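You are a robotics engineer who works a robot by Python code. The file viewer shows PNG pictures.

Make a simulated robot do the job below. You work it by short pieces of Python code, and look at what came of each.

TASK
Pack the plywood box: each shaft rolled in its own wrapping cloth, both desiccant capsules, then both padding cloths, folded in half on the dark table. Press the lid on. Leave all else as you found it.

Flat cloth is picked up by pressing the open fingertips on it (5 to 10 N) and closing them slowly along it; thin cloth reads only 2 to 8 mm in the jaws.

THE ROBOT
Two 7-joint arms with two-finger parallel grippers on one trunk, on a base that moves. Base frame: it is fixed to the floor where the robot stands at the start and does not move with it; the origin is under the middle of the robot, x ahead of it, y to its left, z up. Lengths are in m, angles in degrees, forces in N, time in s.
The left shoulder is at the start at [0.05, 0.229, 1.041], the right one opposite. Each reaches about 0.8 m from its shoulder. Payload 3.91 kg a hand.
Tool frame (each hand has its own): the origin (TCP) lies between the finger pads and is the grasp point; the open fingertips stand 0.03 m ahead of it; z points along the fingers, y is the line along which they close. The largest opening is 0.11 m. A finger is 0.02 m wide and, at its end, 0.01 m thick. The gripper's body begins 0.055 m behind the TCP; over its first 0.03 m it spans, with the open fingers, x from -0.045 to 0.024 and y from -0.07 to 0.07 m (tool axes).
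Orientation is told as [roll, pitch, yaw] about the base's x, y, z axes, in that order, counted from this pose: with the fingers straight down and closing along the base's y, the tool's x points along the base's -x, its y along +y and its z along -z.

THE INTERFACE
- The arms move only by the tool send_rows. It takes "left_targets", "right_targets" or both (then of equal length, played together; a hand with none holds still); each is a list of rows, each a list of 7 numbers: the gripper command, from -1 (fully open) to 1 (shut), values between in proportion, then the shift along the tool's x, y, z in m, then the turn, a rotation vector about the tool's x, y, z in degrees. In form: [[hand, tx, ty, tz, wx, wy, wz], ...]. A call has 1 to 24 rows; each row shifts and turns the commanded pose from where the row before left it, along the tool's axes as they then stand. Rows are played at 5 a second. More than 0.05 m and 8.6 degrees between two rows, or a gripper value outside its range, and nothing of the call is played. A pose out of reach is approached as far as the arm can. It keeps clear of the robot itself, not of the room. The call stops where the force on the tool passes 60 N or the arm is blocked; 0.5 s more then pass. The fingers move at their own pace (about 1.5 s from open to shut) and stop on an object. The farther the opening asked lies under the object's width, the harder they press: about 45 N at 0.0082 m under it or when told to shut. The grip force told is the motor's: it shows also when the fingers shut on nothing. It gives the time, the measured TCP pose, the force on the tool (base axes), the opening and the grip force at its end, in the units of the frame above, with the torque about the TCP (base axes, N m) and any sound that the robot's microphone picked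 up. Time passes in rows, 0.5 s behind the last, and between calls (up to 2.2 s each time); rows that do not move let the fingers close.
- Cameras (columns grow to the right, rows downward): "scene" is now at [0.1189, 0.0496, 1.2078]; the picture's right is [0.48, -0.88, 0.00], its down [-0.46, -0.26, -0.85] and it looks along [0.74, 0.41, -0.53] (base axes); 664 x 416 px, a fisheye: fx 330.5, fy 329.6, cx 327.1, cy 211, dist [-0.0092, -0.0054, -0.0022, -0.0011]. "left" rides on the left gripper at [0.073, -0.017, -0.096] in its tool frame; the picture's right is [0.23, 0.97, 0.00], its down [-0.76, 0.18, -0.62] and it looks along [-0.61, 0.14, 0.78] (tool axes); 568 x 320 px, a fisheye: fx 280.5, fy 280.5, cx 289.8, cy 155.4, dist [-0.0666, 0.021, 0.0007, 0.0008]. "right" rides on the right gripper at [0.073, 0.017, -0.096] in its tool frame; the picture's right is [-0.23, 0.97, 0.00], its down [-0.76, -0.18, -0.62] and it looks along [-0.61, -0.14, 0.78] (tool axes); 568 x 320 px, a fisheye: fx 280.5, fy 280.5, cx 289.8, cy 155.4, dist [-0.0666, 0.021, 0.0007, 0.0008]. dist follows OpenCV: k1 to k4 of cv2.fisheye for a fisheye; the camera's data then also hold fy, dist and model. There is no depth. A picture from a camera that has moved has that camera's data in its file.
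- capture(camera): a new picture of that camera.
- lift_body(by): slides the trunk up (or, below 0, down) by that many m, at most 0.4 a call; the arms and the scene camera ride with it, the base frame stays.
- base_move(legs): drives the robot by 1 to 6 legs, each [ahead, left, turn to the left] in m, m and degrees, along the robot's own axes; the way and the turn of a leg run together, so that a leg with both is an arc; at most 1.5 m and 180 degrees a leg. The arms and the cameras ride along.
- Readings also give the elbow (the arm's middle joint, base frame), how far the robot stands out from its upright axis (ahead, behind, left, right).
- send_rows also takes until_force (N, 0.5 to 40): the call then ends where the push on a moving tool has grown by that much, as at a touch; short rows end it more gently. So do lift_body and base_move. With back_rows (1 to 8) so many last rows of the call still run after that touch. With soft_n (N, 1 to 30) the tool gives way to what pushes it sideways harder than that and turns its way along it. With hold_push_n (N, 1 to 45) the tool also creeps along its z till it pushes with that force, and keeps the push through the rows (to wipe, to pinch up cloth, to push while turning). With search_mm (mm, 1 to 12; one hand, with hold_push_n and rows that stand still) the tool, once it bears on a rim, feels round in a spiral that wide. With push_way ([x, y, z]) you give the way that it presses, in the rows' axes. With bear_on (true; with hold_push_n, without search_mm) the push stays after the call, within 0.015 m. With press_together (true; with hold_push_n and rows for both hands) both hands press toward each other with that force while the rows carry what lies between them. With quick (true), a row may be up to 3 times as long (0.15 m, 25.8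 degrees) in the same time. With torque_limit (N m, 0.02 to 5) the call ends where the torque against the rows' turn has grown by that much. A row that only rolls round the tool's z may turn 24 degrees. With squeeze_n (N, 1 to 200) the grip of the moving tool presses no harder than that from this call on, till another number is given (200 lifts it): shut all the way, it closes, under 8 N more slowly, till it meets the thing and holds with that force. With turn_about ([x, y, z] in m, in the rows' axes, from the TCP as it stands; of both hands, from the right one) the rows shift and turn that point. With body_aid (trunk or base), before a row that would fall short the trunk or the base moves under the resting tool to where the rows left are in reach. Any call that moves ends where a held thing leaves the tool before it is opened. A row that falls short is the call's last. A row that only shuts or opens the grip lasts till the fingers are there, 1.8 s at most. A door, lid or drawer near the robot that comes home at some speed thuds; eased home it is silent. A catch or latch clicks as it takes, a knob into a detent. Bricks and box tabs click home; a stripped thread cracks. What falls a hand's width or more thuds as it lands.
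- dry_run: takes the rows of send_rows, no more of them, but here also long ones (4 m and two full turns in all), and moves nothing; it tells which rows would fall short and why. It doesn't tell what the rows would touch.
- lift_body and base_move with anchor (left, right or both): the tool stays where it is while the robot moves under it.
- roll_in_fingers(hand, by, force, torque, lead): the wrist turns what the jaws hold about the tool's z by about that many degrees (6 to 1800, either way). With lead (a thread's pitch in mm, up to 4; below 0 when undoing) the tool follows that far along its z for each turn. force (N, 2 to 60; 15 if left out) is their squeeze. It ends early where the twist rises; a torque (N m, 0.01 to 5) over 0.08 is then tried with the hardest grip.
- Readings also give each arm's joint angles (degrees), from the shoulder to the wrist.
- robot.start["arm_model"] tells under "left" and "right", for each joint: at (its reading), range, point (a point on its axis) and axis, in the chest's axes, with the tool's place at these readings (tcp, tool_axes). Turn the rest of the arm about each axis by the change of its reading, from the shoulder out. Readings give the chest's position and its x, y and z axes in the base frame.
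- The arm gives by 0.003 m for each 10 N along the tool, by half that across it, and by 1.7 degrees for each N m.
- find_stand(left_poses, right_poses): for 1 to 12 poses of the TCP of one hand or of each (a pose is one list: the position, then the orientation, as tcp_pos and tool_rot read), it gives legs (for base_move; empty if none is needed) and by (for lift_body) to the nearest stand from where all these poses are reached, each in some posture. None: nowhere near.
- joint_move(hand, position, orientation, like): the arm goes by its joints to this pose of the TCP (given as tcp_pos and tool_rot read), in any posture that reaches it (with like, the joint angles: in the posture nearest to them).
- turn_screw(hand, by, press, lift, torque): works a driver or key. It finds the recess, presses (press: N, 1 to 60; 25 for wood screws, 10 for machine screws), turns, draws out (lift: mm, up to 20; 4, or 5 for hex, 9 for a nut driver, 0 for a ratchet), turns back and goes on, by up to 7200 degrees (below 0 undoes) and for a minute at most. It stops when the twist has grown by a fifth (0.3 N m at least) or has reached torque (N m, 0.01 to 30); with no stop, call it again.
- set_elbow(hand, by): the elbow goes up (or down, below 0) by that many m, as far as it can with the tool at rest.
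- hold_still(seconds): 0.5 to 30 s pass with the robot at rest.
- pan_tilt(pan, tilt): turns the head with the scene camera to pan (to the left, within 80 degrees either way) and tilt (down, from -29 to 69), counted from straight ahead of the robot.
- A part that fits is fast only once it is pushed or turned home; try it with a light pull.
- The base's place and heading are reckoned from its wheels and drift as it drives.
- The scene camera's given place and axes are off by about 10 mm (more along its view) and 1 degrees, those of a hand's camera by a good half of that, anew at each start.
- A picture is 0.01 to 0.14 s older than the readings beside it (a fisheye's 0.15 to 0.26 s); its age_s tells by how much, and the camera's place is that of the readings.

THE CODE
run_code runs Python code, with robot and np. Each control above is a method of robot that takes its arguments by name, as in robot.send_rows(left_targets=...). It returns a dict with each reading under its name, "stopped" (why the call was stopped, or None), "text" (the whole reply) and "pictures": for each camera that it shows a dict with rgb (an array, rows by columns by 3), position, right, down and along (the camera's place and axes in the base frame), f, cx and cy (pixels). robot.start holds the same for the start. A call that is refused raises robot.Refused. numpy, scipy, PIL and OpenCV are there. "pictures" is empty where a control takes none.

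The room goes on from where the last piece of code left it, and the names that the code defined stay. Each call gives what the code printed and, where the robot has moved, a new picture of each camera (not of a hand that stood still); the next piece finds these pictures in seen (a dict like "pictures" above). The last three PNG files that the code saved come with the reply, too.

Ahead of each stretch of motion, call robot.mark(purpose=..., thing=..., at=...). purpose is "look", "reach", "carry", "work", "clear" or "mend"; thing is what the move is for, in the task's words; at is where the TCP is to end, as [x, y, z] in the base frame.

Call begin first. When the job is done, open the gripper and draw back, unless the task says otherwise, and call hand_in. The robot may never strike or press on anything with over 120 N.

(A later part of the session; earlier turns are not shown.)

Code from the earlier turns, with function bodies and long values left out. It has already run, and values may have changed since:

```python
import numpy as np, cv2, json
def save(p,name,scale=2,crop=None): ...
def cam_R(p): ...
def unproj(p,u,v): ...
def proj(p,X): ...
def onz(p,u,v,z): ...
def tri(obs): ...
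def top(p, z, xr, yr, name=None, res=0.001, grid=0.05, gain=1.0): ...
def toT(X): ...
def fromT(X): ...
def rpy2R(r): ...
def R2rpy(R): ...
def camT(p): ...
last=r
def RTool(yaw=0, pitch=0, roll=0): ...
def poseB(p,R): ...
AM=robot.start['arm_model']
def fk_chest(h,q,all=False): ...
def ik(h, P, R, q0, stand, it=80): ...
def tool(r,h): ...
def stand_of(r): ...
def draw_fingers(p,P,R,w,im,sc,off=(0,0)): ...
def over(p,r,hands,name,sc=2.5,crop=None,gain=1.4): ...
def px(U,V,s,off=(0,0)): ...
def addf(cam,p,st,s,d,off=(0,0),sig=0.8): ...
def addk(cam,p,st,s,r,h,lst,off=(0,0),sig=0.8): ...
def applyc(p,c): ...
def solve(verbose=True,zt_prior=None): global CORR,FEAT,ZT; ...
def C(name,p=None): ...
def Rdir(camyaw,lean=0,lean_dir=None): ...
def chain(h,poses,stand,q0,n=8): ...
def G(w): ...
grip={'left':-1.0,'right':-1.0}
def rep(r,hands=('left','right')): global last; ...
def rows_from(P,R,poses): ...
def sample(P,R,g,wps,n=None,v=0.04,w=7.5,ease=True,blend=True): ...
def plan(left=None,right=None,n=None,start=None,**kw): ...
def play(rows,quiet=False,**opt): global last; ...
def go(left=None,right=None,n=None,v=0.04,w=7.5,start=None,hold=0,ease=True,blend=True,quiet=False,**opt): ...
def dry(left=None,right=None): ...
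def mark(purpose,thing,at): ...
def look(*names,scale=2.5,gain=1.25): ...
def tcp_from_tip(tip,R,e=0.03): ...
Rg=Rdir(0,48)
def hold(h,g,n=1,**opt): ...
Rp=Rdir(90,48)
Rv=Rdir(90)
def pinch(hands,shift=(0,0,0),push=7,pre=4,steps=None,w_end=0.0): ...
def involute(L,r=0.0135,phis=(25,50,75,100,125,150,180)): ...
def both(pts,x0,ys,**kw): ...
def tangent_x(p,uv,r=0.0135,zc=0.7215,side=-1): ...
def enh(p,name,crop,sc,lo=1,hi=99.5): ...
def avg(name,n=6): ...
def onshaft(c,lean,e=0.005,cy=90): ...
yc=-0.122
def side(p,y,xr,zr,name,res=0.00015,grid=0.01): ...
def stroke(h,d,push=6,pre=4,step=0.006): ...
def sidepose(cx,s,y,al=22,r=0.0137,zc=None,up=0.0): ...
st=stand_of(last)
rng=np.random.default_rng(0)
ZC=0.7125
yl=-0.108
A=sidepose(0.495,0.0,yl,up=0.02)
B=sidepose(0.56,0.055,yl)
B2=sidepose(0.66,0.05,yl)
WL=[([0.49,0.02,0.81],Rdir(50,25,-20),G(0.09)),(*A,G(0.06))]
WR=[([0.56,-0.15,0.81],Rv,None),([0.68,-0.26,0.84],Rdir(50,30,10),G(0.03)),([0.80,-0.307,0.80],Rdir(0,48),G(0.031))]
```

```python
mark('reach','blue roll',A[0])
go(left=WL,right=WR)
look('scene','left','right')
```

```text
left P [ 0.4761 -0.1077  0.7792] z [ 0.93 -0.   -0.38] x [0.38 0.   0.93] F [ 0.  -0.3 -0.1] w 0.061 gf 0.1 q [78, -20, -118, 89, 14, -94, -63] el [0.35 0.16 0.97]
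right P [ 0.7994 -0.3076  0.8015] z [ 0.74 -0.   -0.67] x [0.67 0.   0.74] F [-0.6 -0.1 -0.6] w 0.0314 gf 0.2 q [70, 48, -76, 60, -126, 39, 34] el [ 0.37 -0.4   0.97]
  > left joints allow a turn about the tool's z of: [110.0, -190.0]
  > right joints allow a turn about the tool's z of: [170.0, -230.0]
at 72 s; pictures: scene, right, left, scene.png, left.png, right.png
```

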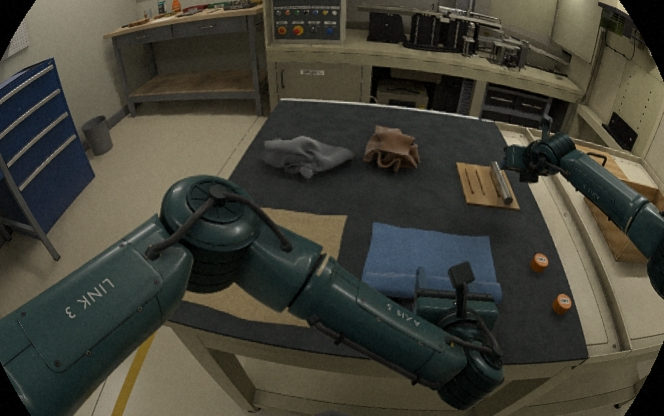

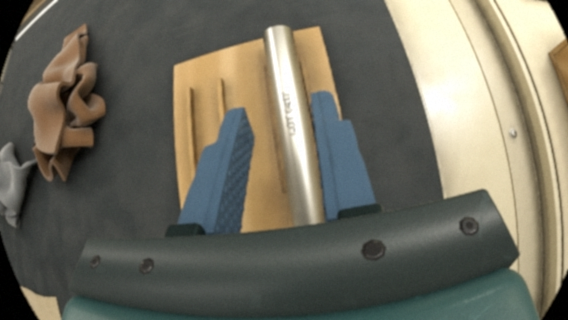

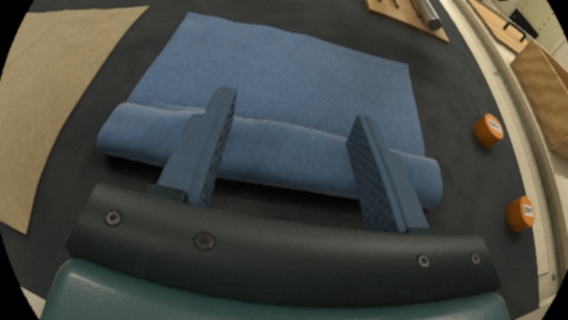

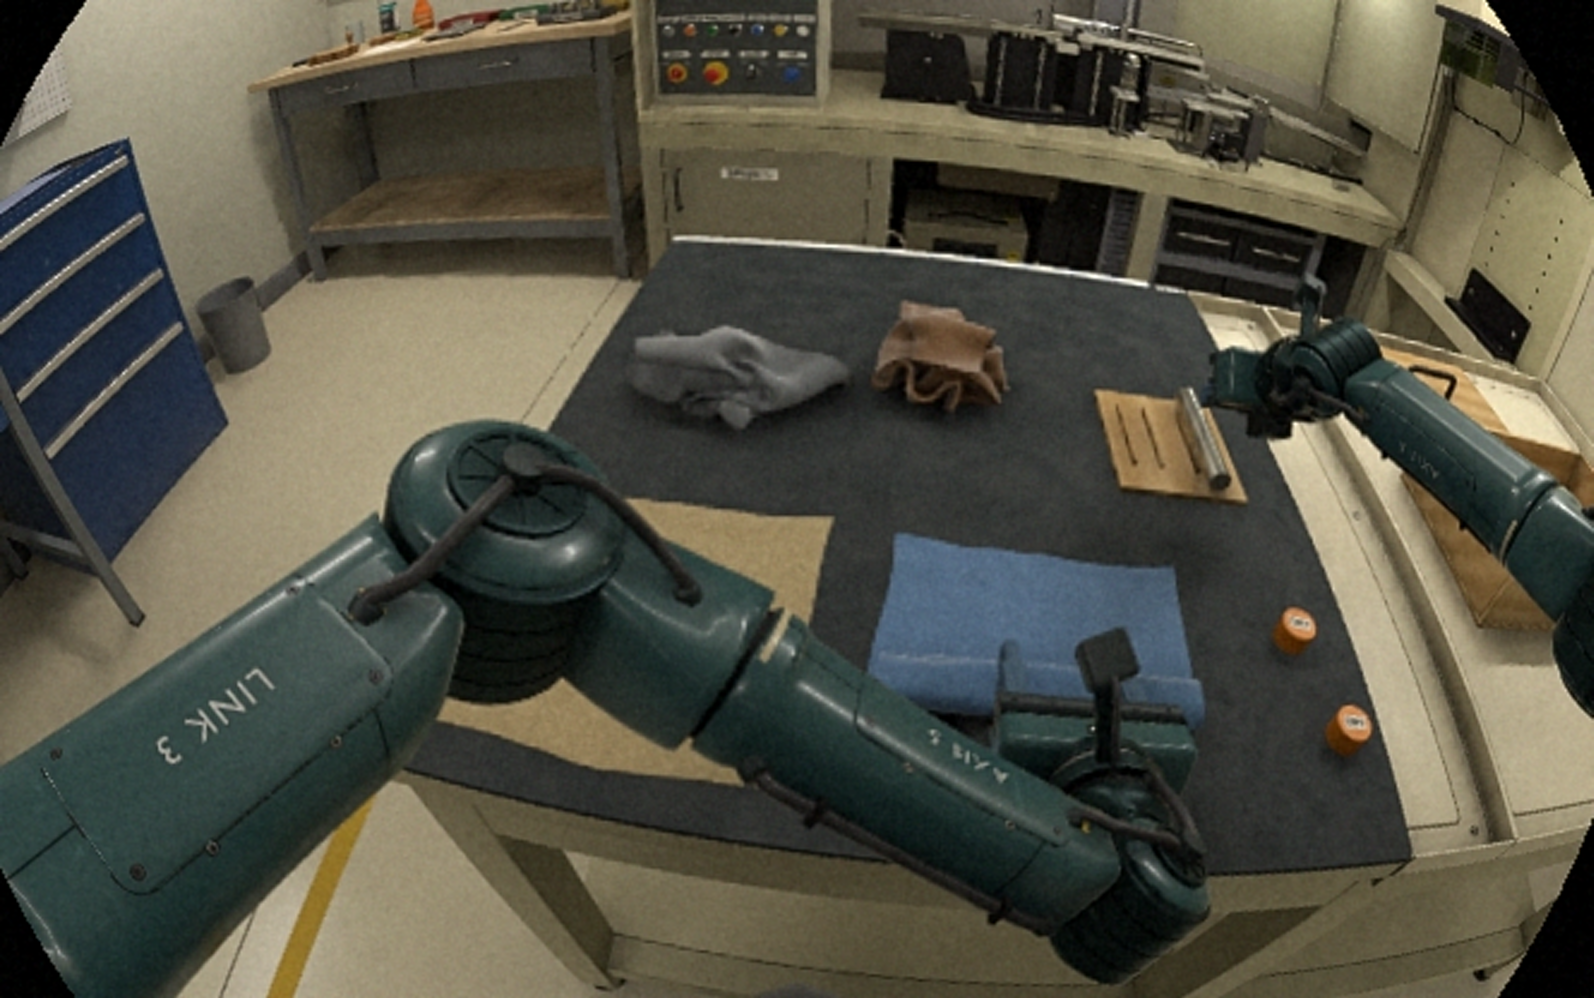

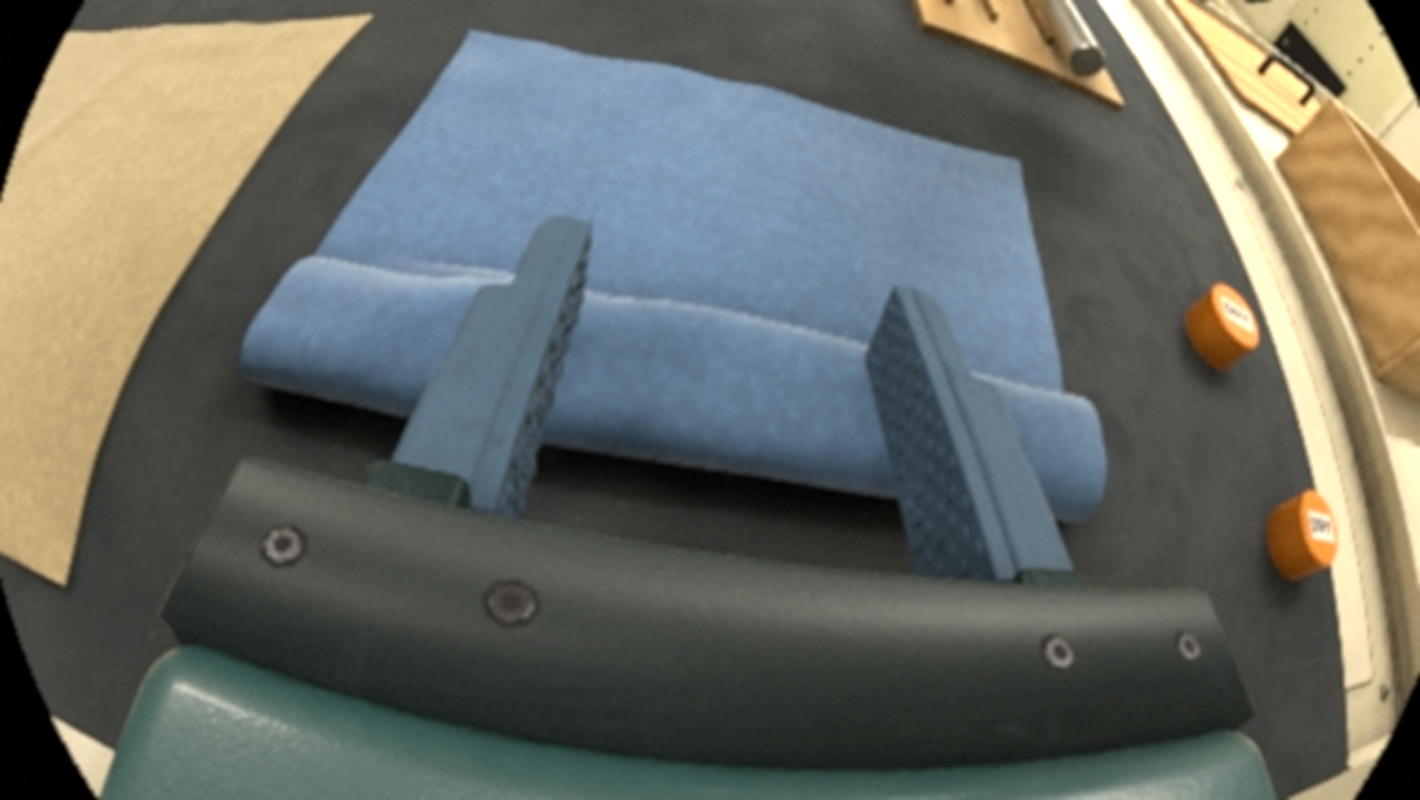

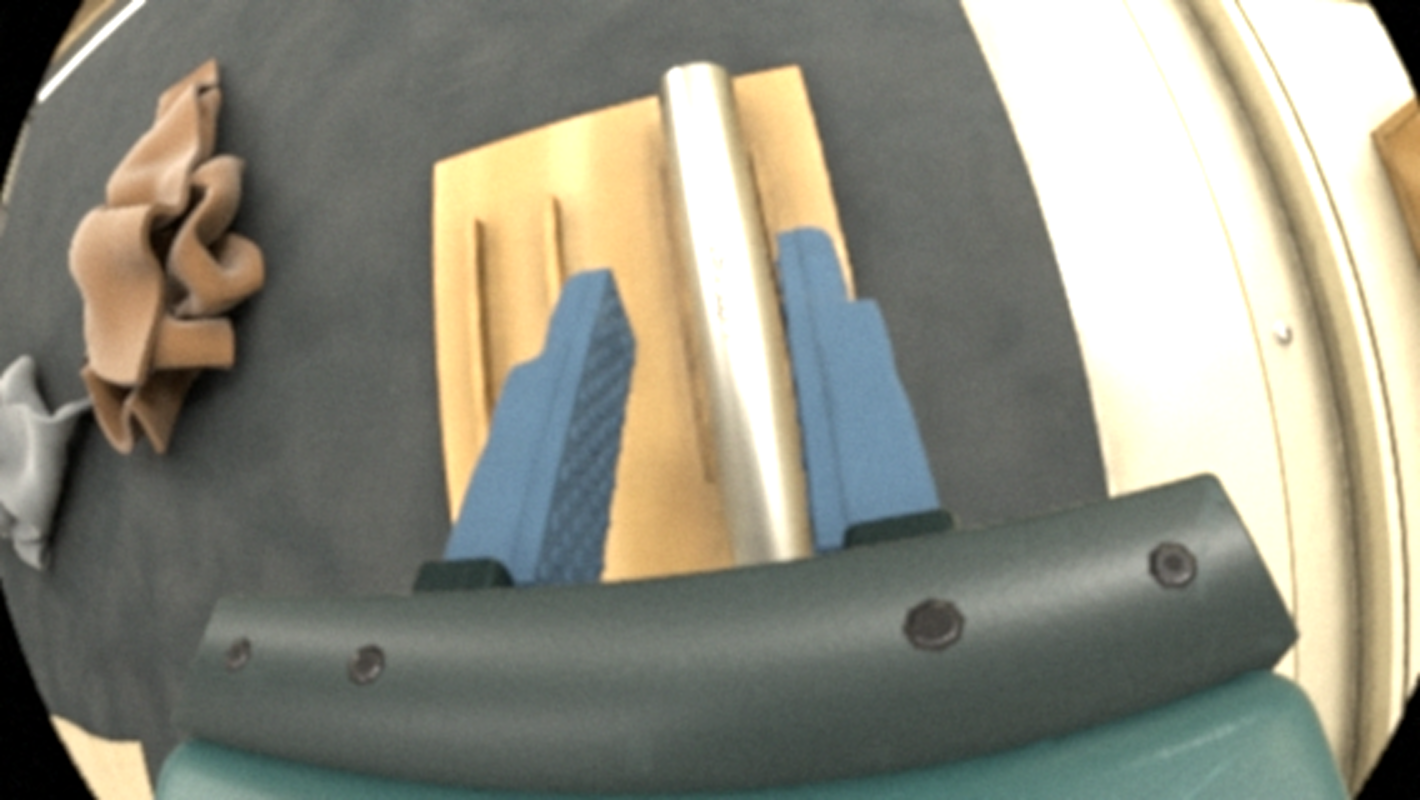

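```python
ptop=C('left',avg('left',4))
top(ptop,0.725,(0.44,0.70),(-0.28,0.06),'a.png',res=0.0003,grid=0.02,gain=1.7)
for uv in[(400,416),(600,453),(850,492)]: print('back',tangent_x(ptop,px(*uv,2.5),zc=0.725))
for uv in[(420,277),(680,300),(850,344)]: print('front',tangent_x(ptop,px(*uv,2.5),zc=0.725,side=1))
for cx in(0.56,0.615,0.66): dry(left=[(*sidepose(cx,0.055,yl),None)])
```

```text
back (np.float64(0.4976), np.float64(-0.033))
back (np.float64(0.4984), np.float64(-0.085))
back (np.float64(0.4993), np.float64(-0.148))
front (np.float64(0.5086), np.float64(-0.025))
front (np.float64(0.5161), np.float64(-0.098))
front (np.float64(0.5131), np.float64(-0.148))
DRY: every row is in reach
DRY: left hand would fall short: row 1 (row 1: the arm would meet the robot's body; short by 0.012 m and 0.0 degrees; the last pose is in reach with the trunk moved by -0.1 m; with body_aid the robot looks for a place from which the rows are in reach)
DRY: left hand would fall short: row 1 (row 1: joint 2 at its end (1 is at the shoulder); short by 0.052 m and 0.0 degrees; the last pose is in reach with the trunk moved by -0.15 m; with body_aid the robot looks for a place from which the rows are in reach)
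at 72 s; pictures: scene, a.png
```

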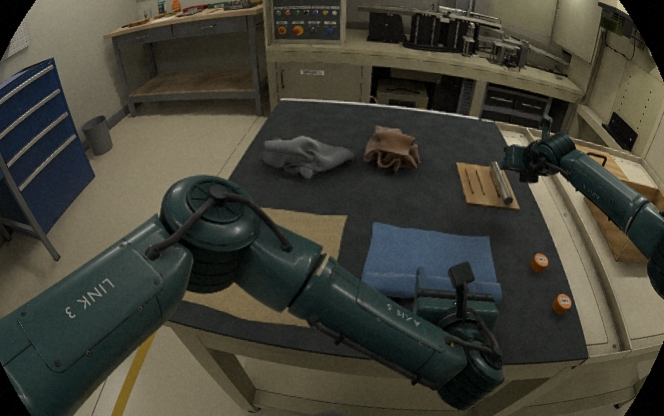

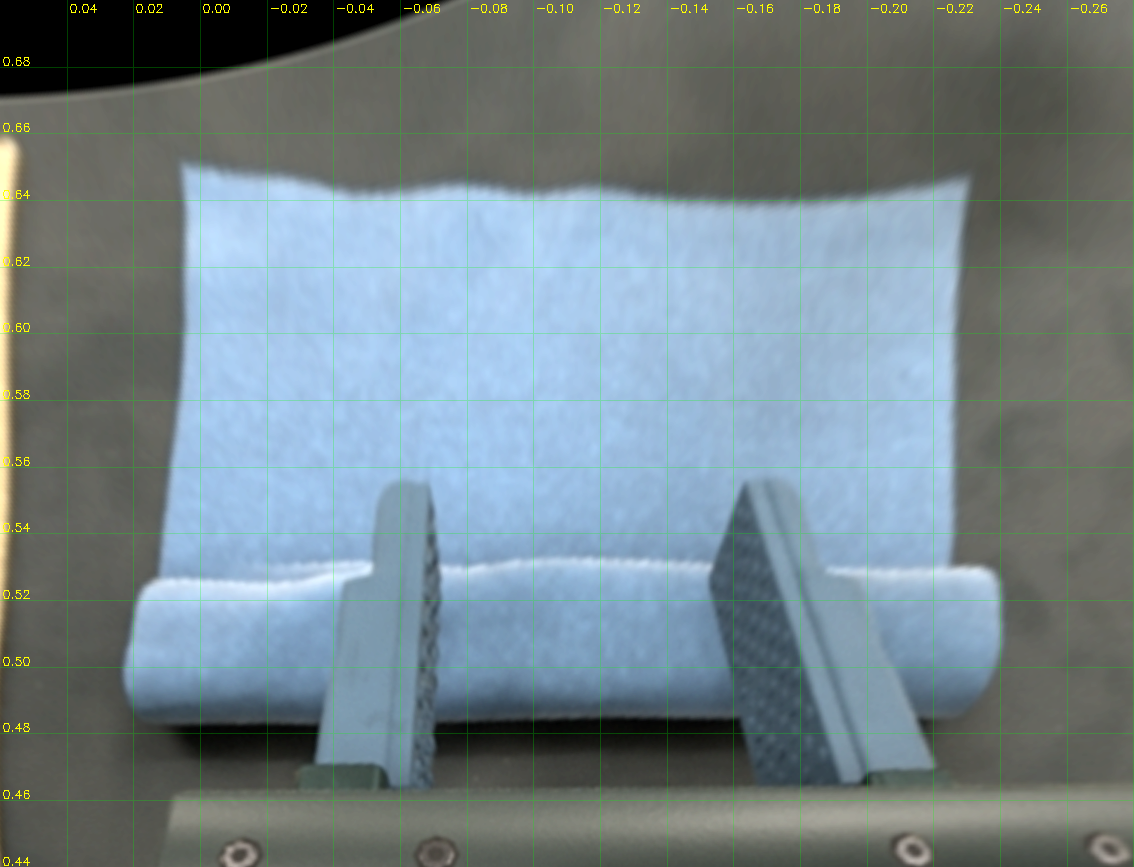

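```python
def sidestroke(h,d,push=6,pre=4,step=0.004):
    P,R=tool(last,h); n=int(np.ceil(d/step)); s=list(map(float,R.T@(np.array([1.,0,0])+R[:,2])*d/n))
    return play({h:[[grip[h],0,0,0,0,0,0]]*pre+[[grip[h]]+s+[0,0,0]]*n},hold_push_n=push,push_way=[-1,0,0])
def sideinfo(h):
    P,R=tool(last,h); print('tip low corner',P+R@[-0.01,0,0.03],'body corner',P+R@[-0.045,0,-0.055])
mark('work','roll the shaft in the blue wrapping cloth',sidepose(0.553,0.056,yl)[0])
go(left=[(*sidepose(0.501,0.003,yl,up=0.003),None)],v=0.012,quiet=True)
sideinfo('left')
r=sidestroke('left',0.052)
sideinfo('left')
look('scene','left')
```

```text
tip low corner [ 0.509  -0.1079  0.7391] body corner [ 0.4171 -0.1079  0.7387]
left P [ 0.5824 -0.1087  0.7375] z [ 0.93  0.   -0.38] x [ 0.38 -0.    0.93] F [-0.1 -0.6  9.3] w 0.06 gf 0.1 q [70, -21, -116, 62, 8, -72, -71] el [0.34 0.15 0.94]
  > left joints allow a turn about the tool's z of: [100.0, -200.0]
tip low corner [ 0.6064 -0.1086  0.7169] body corner [ 0.5145 -0.1085  0.7167]
at 78 s; pictures: scene, left, scene.png, left.png
```

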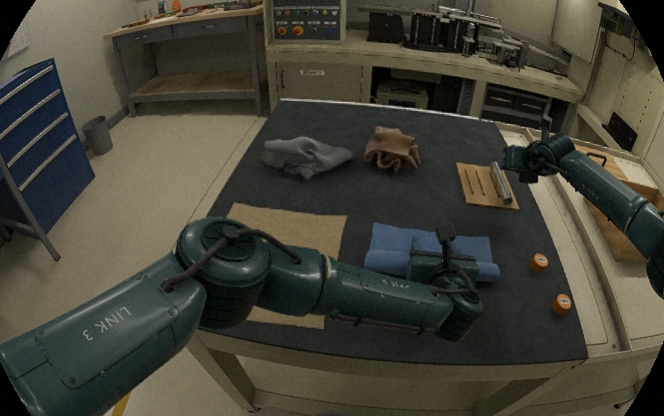

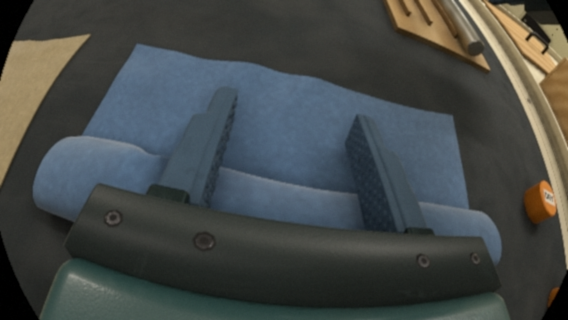

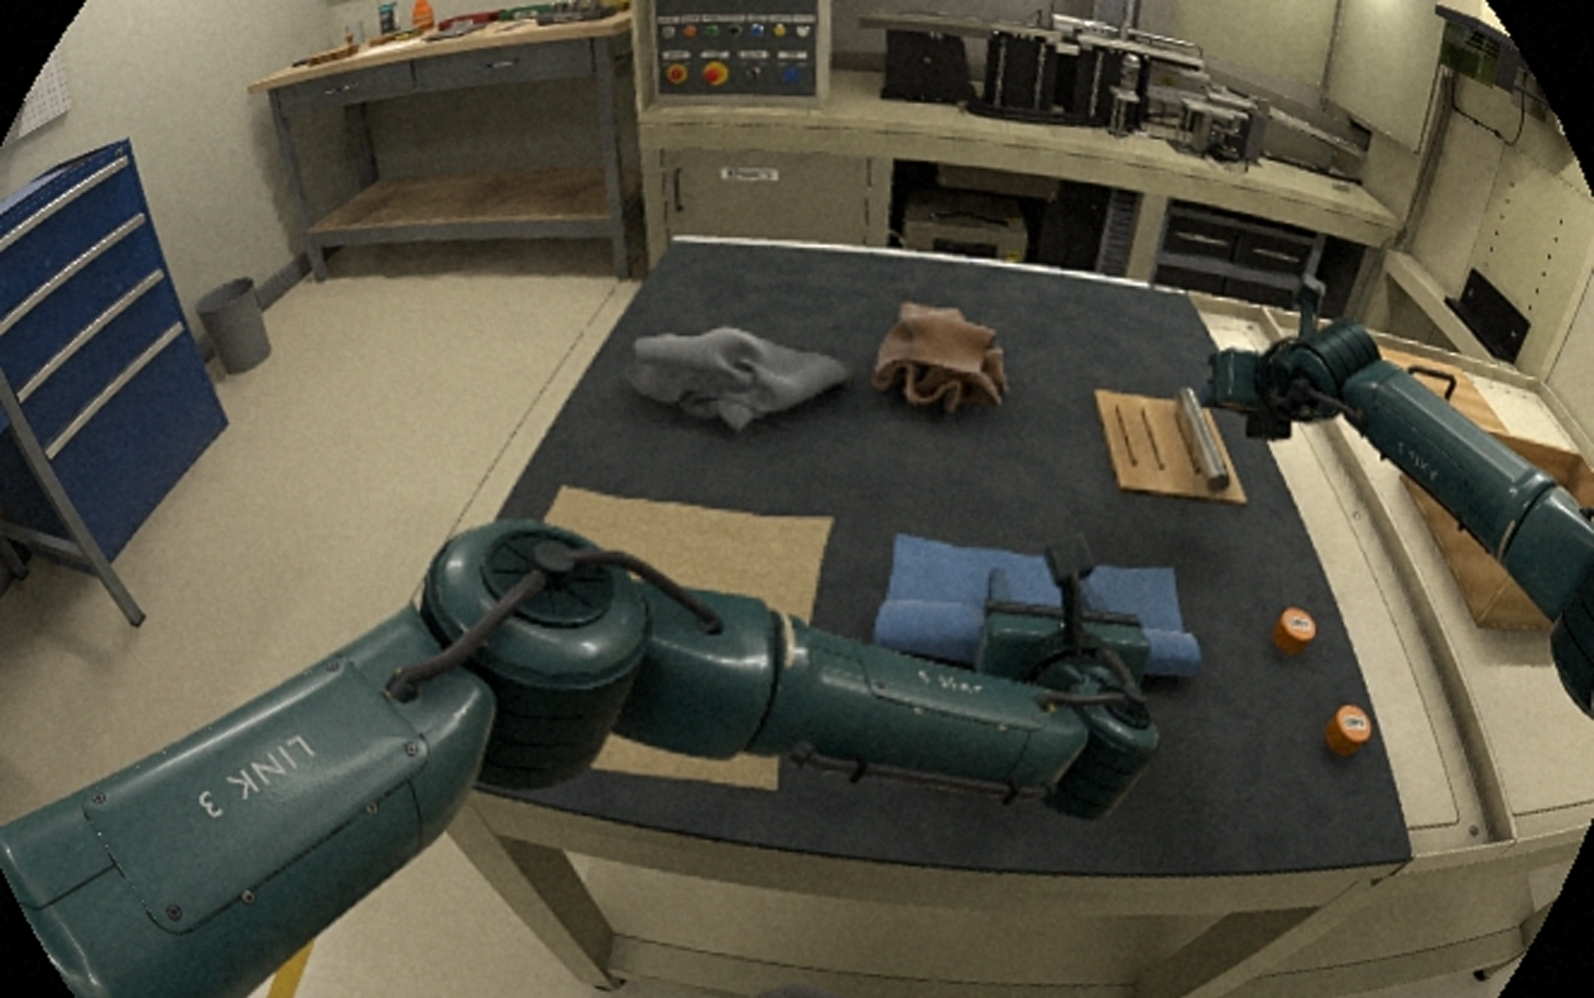

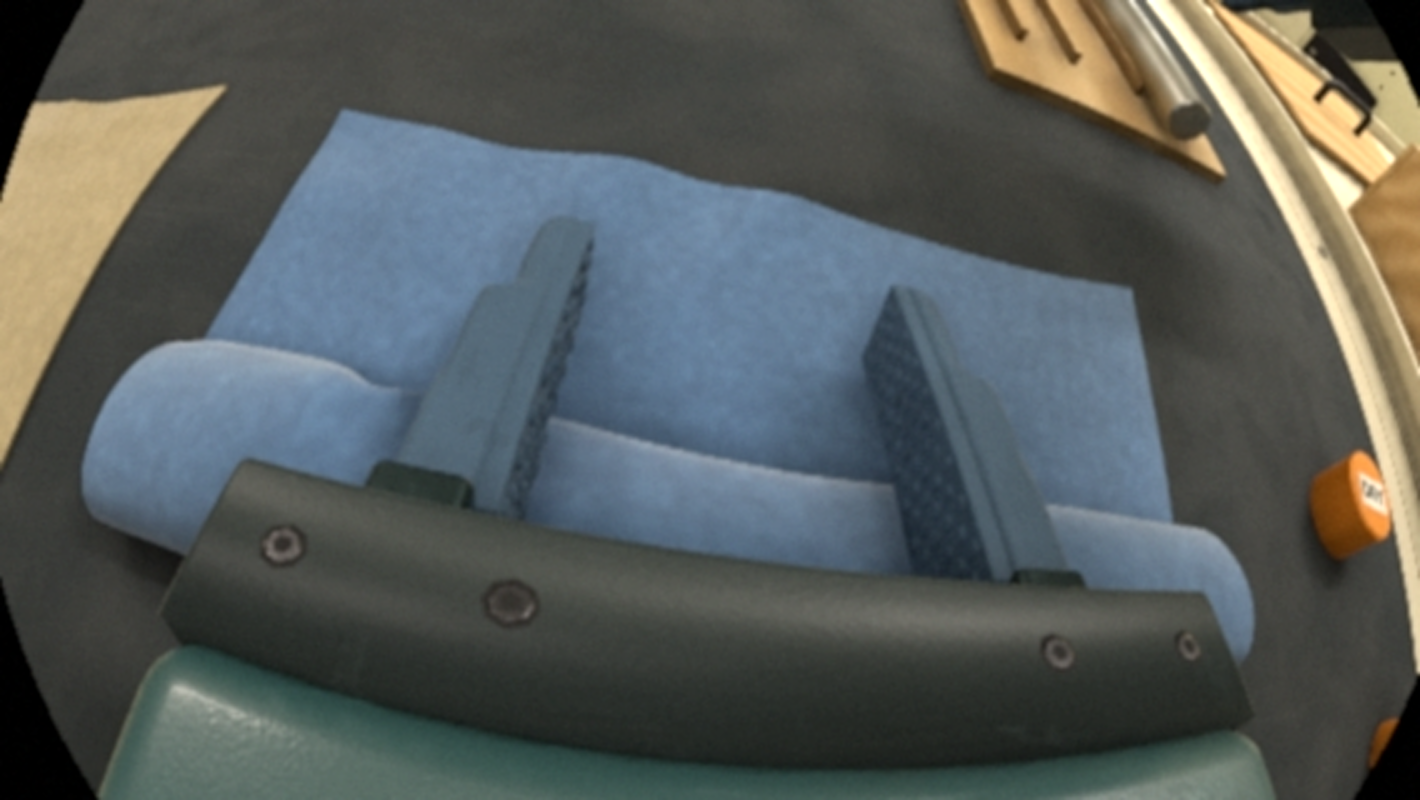

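```python
P,R=tool(last,'left')
mark('work','roll the shaft in the blue wrapping cloth',sidepose(0.55,0,yl,up=0.02)[0])
go(left=[(P+[0.002,0,0.002],R,None),(P+[0.004,0,0.008],R,None)],v=0.003,quiet=True,ease=False)
go(left=[(P+[-0.005,0,0.022],R,None),(*sidepose(0.55,0,yl,up=0.015),None)],v=0.02)
ptop=C('left',avg('left',4))
top(ptop,0.725,(0.44,0.70),(-0.28,0.06),'a.png',res=0.0003,grid=0.02,gain=1.7)
top(C('right',avg('right',2)),0.727,(0.74,0.98),(-0.38,-0.17),'b.png',res=0.0004,grid=0.02);
```

```text
left P [ 0.5315 -0.1075  0.7738] z [ 0.93 -0.   -0.37] x [ 0.37 -0.    0.93] F [-0.  -0.5 -0.2] w 0.06 gf 0.0 q [70, -16, -110, 79, 5, -85, -74] el [0.34 0.18 0.94]
  > left joints allow a turn about the tool's z of: [110.0, -180.0]
at 80 s; pictures: scene, left, a.png, b.png
```

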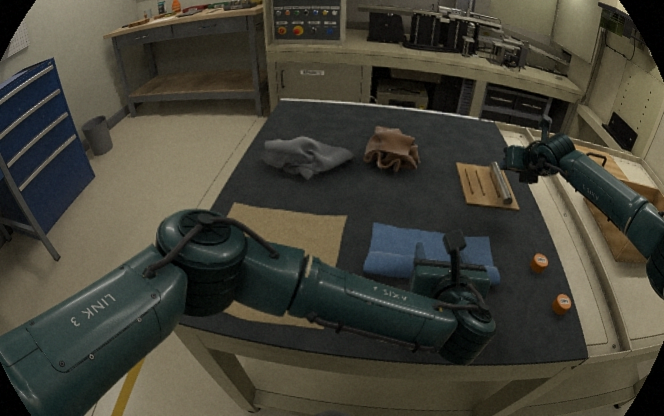

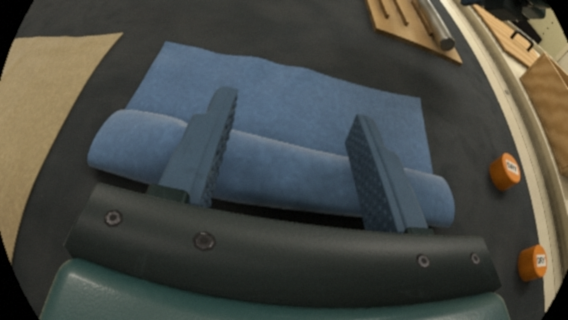

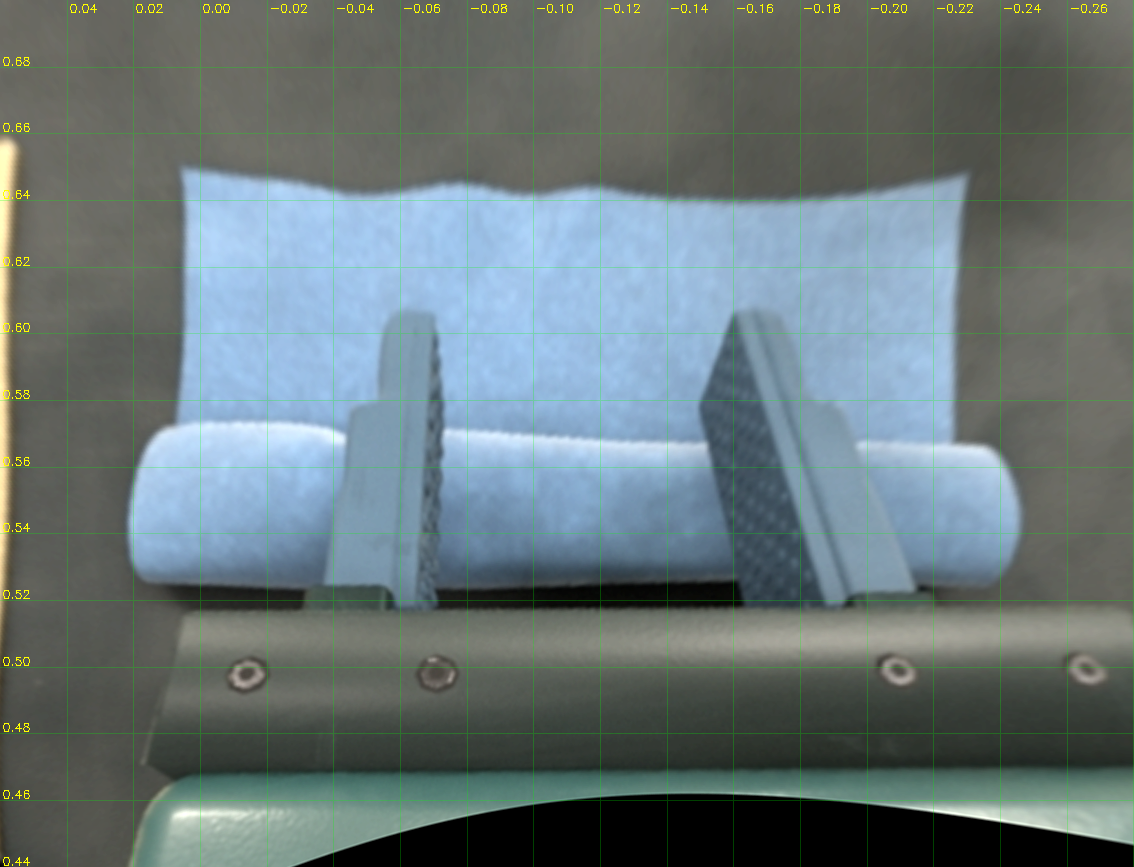

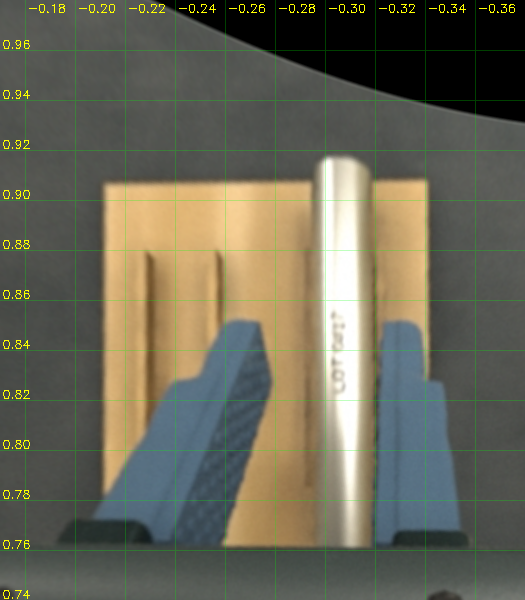

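```python
mark('reach','second shaft',tcp_from_tip([0.838,-0.307,0.729],Rg))
go(right=[(tcp_from_tip([0.838,-0.307,0.748],Rg),Rg,G(0.031))],quiet=True)
r=go(right=[(tcp_from_tip([0.838,-0.307,0.722],Rg),Rg,None)],v=0.003,ease=False,until_force=3)
P,R=tool(last,'right'); lc=P+R@[-0.01,0,0.03]; print('low corner',lc)
if lc[2]<0.726:
    hold('right',1.0,2)
    if 0.02<last['right_gripper_width']<0.026:
        mark('carry','second shaft',[0.66,-0.30,0.86])
        go(right=[(P+[-0.003,0,0.02],R,1),(P+[-0.04,0,0.07],R,1),([0.68,-0.30,0.86],R,1)],v=0.025)
```

```text
STOPPED: stopped in row 9 (right hand): the force on the tool changed by as much as was asked; the commanded pose now lies on the row's line, as far along as the tool got
right P [ 0.8159 -0.3067  0.7487] z [ 0.74  0.   -0.67] x [ 0.67 -0.    0.74] F [-0.4 -0.  -0.1] w 0.0314 gf 0.0 q [66, 40, -76, 46, -123, 32, 28] el [ 0.39 -0.36  0.95]
  > right joints allow a turn about the tool's z of: [180.0, -210.0]
  > stopped in row 9 (right hand): the force on the tool changed by as much as was asked; the commanded pose now lies on the row's line, as far along as the tool got
low corner [ 0.8315 -0.3067  0.7212]
right P [ 0.8159 -0.3065  0.7488] z [ 0.74  0.   -0.67] x [ 0.67 -0.    0.74] F [-0.3  0.3 -0.2] w 0.0245 gf 45.3 q [66, 40, -76, 46, -123, 32, 28] el [ 0.39 -0.36  0.95]
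  > right joints allow a turn about the tool's z of: [180.0, -210.0]
right P [ 0.6802 -0.2997  0.86  ] z [ 0.74  0.   -0.67] x [ 0.67 -0.01  0.74] F [-0.6 -0.3 -6.2] w 0.0245 gf 45.4 q [67, 69, -71, 100, -134, 54, 52] el [ 0.3  -0.48  1.  ]
  > right joints allow a turn about the tool's z of: [170.0, -250.0]
at 87 s; pictures: scene, right
```

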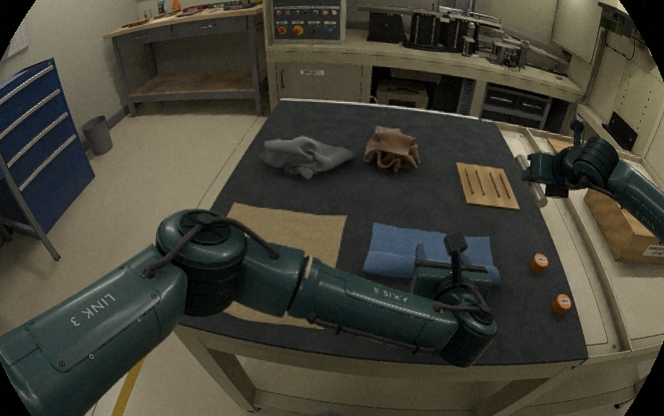

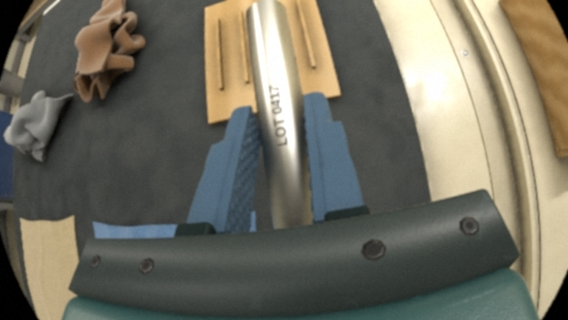

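```python
for st in [(0.044,0.002,-5,1.04),(0.044,0.03,-12,1.04)]:
    print(st)
    chain('left',[tool(last,'left'),sidepose(0.665,0.053,yl),([0.43,0.28,0.74],Rv),sidepose(0.50,0,0.19),sidepose(0.67,0.053,0.19)],st,last['left_joint angles'])
    chain('right',[tool(last,'right'),(tcp_from_tip([0.50,0.198,0.72],Rp),Rp),([0.43,0.11,0.74],Rv),([0.55,0.11,0.76],Rv),([0.55,0.11,0.76],Rdir(90,12)),onshaft([0.66,-0.12,0.72],15)],st,last['right_joint angles'])
```

```text
(0.044, 0.002, -5, 1.04)
[ 0.695 -0.108  0.739] [ 61.  -8. -87.  48.  -9. -60. -86.] err 0.000/0.000 elbow [0.37 0.14 0.89]
[0.43 0.28 0.74] [ 46.  71. -62. 120.  71. -85. -38.] err 0.000/0.000 elbow [0.23 0.5  0.96]
[0.481 0.19  0.759] [ 47.  60. -95. 132. -25. -79. -78.] err 0.000/0.000 elbow [0.26 0.47 0.92]
[0.7   0.19  0.739] [ 54.  42. -79.  87. -10. -48. -89.] err 0.000/0.000 elbow [0.33 0.4  0.9 ]
[0.5   0.176 0.74 ] [ 65.  -2. -88.  67. -85.  42. -40.] err 0.000/0.000 elbow [ 0.36 -0.23  0.91]
[0.43 0.11 0.74] [ 80. -10. -99.  76. -98.  81.  -7.] err 0.000/0.000 elbow [ 0.38 -0.18  0.98]
[0.55 0.11 0.76] [ 80. -22. -94.  36. -95.  83. -36.] err 0.003/0.003 elbow [ 0.36 -0.12  0.99]
[0.55 0.11 0.76] [ 79. -12. -91.  49. -92.  74. -34.] err 0.000/0.000 elbow [ 0.37 -0.17  0.98]
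[ 0.654 -0.12   0.744] [  81.   12.  -96.   58. -104.   68.  -45.] err 0.000/0.000 elbow [ 0.37 -0.3   0.99]
(0.044, 0.03, -12, 1.04)
[ 0.695 -0.108  0.739] [ 61.  -2. -87.  52.  -8. -66. -84.] err 0.000/0.000 elbow [0.4  0.16 0.89]
[0.43 0.28 0.74] [ 44.  78. -64. 126.  72. -80. -31.] err 0.000/0.000 elbow [0.26 0.52 0.99]
[0.481 0.19  0.759] [ 44.  61. -95. 135. -27. -87. -76.] err 0.000/0.000 elbow [0.31 0.48 0.92]
[0.7   0.19  0.739] [ 50.  48. -77.  93. -11. -54. -86.] err 0.000/0.000 elbow [0.35 0.42 0.9 ]
[0.5   0.176 0.74 ] [ 64.  -7. -86.  63. -83.  46. -48.] err 0.000/0.000 elbow [ 0.33 -0.21  0.91]
[0.43 0.11 0.74] [ 79. -13. -99.  75. -99.  81. -12.] err 0.000/0.000 elbow [ 0.35 -0.18  0.98]
[0.55 0.11 0.76] [ 79. -22. -92.  32. -98.  83. -42.] err 0.067/0.067 elbow [ 0.34 -0.13  0.99]
[0.55 0.11 0.76] [ 78. -19. -91.  43. -92.  75. -41.] err 0.000/0.055 elbow [ 0.34 -0.15  0.98]
[ 0.654 -0.12   0.744] [  80.    3.  -95.   46. -102.   67.  -55.] err 0.000/0.000 elbow [ 0.35 -0.26  0.98]
at 87 s; pictures: none, as the robot has not moved
```

```python
mark('work','roll the shaft in the blue wrapping cloth',tool(last,'left')[0])
r=rep(robot.base_move(legs=[[0,0,-14]],anchor='both'))
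print(stand_of(r))
ptop=C('left',avg('left',4))
top(ptop,0.725,(0.44,0.70),(-0.28,0.06),'a.png',res=0.0003,grid=0.02,gain=1.7)
for cx in(0.60,0.66): dry(left=[(*sidepose(cx,0.055,yl),None)])
```

```text
left P [ 0.5322 -0.1086  0.7735] z [ 0.93 -0.01 -0.37] x [ 0.37 -0.    0.93] F [-0.2 -0.7 -0.1] w 0.06 gf 0.0 q [72, -2, -109, 90, 5, -95, -69] el [0.4  0.17 0.94]
right P [ 0.6793 -0.3012  0.8601] z [ 0.74 -0.   -0.67] x [ 0.67 -0.    0.74] F [-0.9 -0.3 -6.2] w 0.0245 gf 44.9 q [73, 45, -75, 86, -134, 54, 45] el [ 0.28 -0.45  0.98]
(np.float64(0.04454300495069578), np.float64(0.0017778385647447775), -4.8, np.float64(1.0431999999999997))
DRY: every row is in reach
DRY: every row is in reach
at 90 s; pictures: scene, a.png
```

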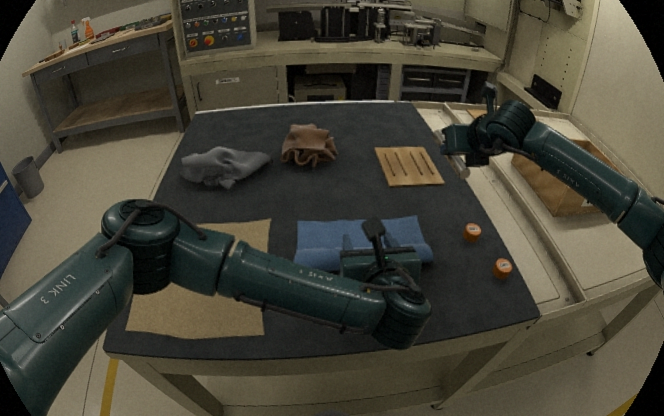

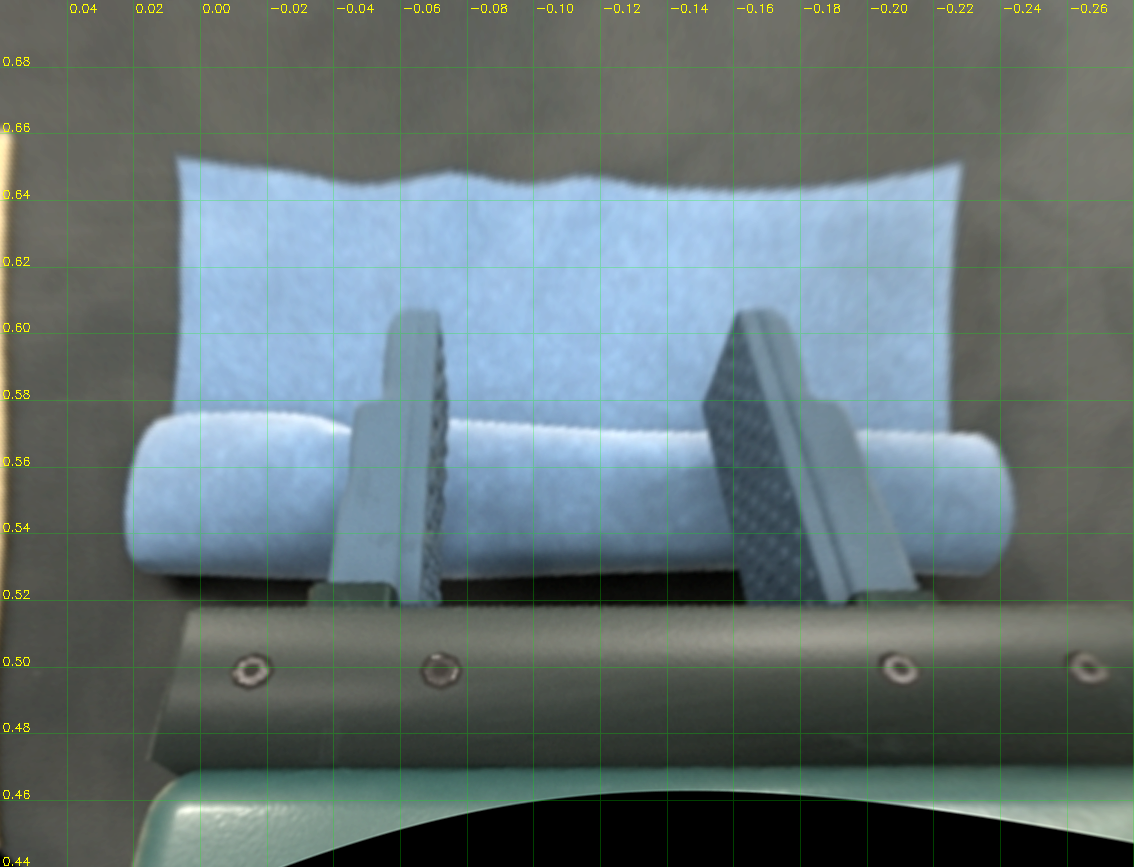

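```python
def rollstep(h,cx,y,d=0.052,nxt=None,r=0.0142,up=0.003):
    mark('work','roll the shaft in its wrapping cloth',sidepose(cx+d,0.055,y)[0])
    go(**{h:[(*sidepose(cx,0.003,y,r=r,up=up),None)]},v=0.012,quiet=True)
    sidestroke(h,d,pre=3); sideinfo(h)
    P,R=tool(last,h)
    W=[(P+[0.002,0,0.003],R,None),(P+[0.004,0,0.009],R,None)]
    go(**{h:W},v=0.003,quiet=True,ease=False)
    go(**{h:[(P+[-0.005,0,0.024],R,None),(*sidepose(cx+d if nxt is None else nxt,0,y,r=r,up=0.017),None)]},v=0.02,quiet=True)
rollstep('left',0.553,yl)
ptop=C('left',avg('left',4))
top(ptop,0.725,(0.48,0.74),(-0.28,0.06),'a.png',res=0.0003,grid=0.02,gain=1.7);
```

```text
left P [ 0.6338 -0.1084  0.7354] z [ 0.93  0.   -0.37] x [0.37 0.   0.93] F [ 1.2 -1.   6.9] w 0.06 gf 0.1 q [69, -5, -108, 65, 4, -74, -71] el [0.39 0.16 0.93]
  > left joints allow a turn about the tool's z of: [120.0, -260.0]
tip low corner [ 0.6579 -0.1084  0.7149] body corner [ 0.566  -0.1087  0.7143]
at 97 s; pictures: scene, left, a.png
```

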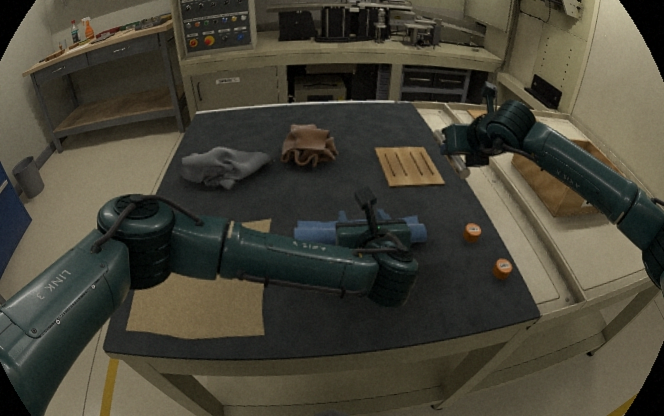

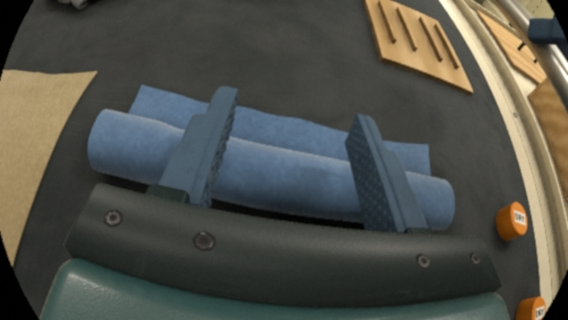

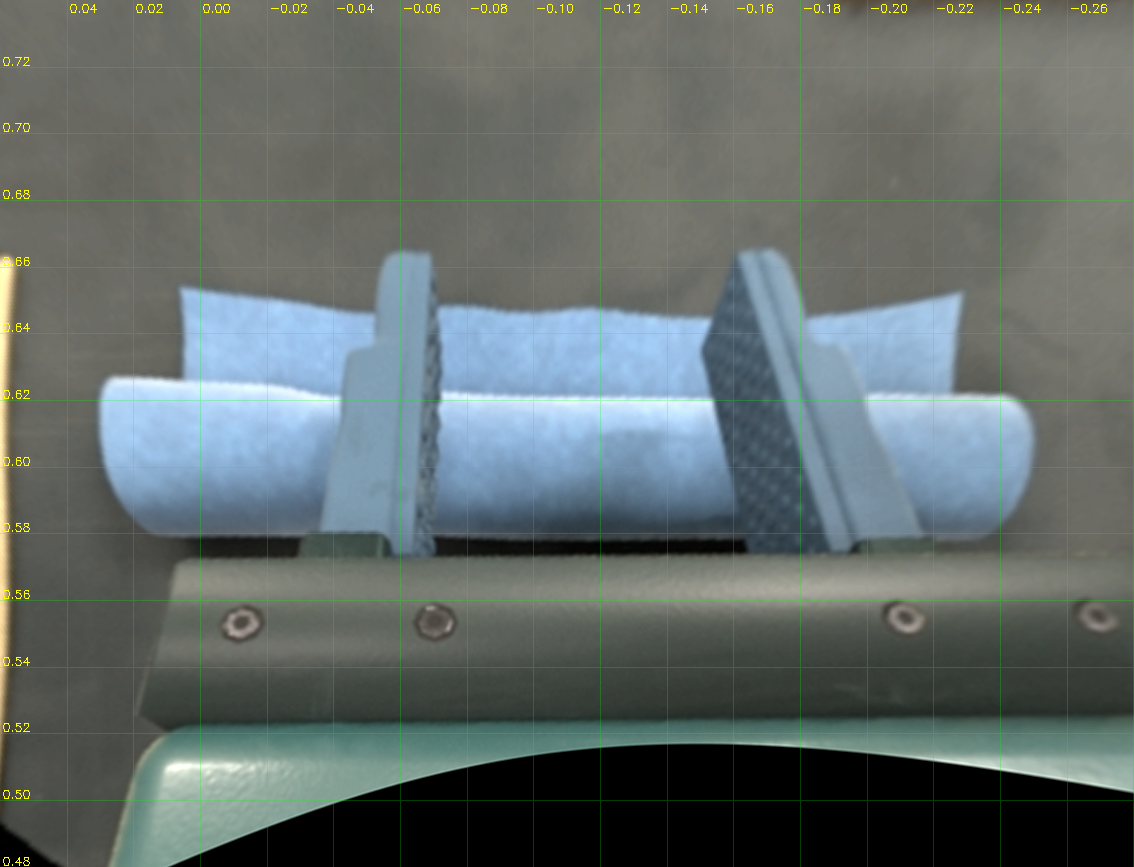

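```python
rollstep('left',0.604,yl,d=0.046)
ptop=C('left',avg('left',4))
top(ptop,0.725,(0.52,0.78),(-0.28,0.06),'a.png',res=0.0003,grid=0.02,gain=1.7);
```

```text
left P [ 0.6736 -0.1088  0.7391] z [ 0.93  0.   -0.37] x [ 0.37 -0.    0.93] F [ 1.  -1.4  8.5] w 0.0598 gf 0.0 q [69, -7, -106, 54, 5, -66, -75] el [0.39 0.15 0.93]
  > left joints allow a turn about the tool's z of: [120.0, -280.0]
tip low corner [ 0.6977 -0.1087  0.7186] body corner [ 0.6057 -0.1088  0.718 ]
at 104 s; pictures: scene, left, a.png
```

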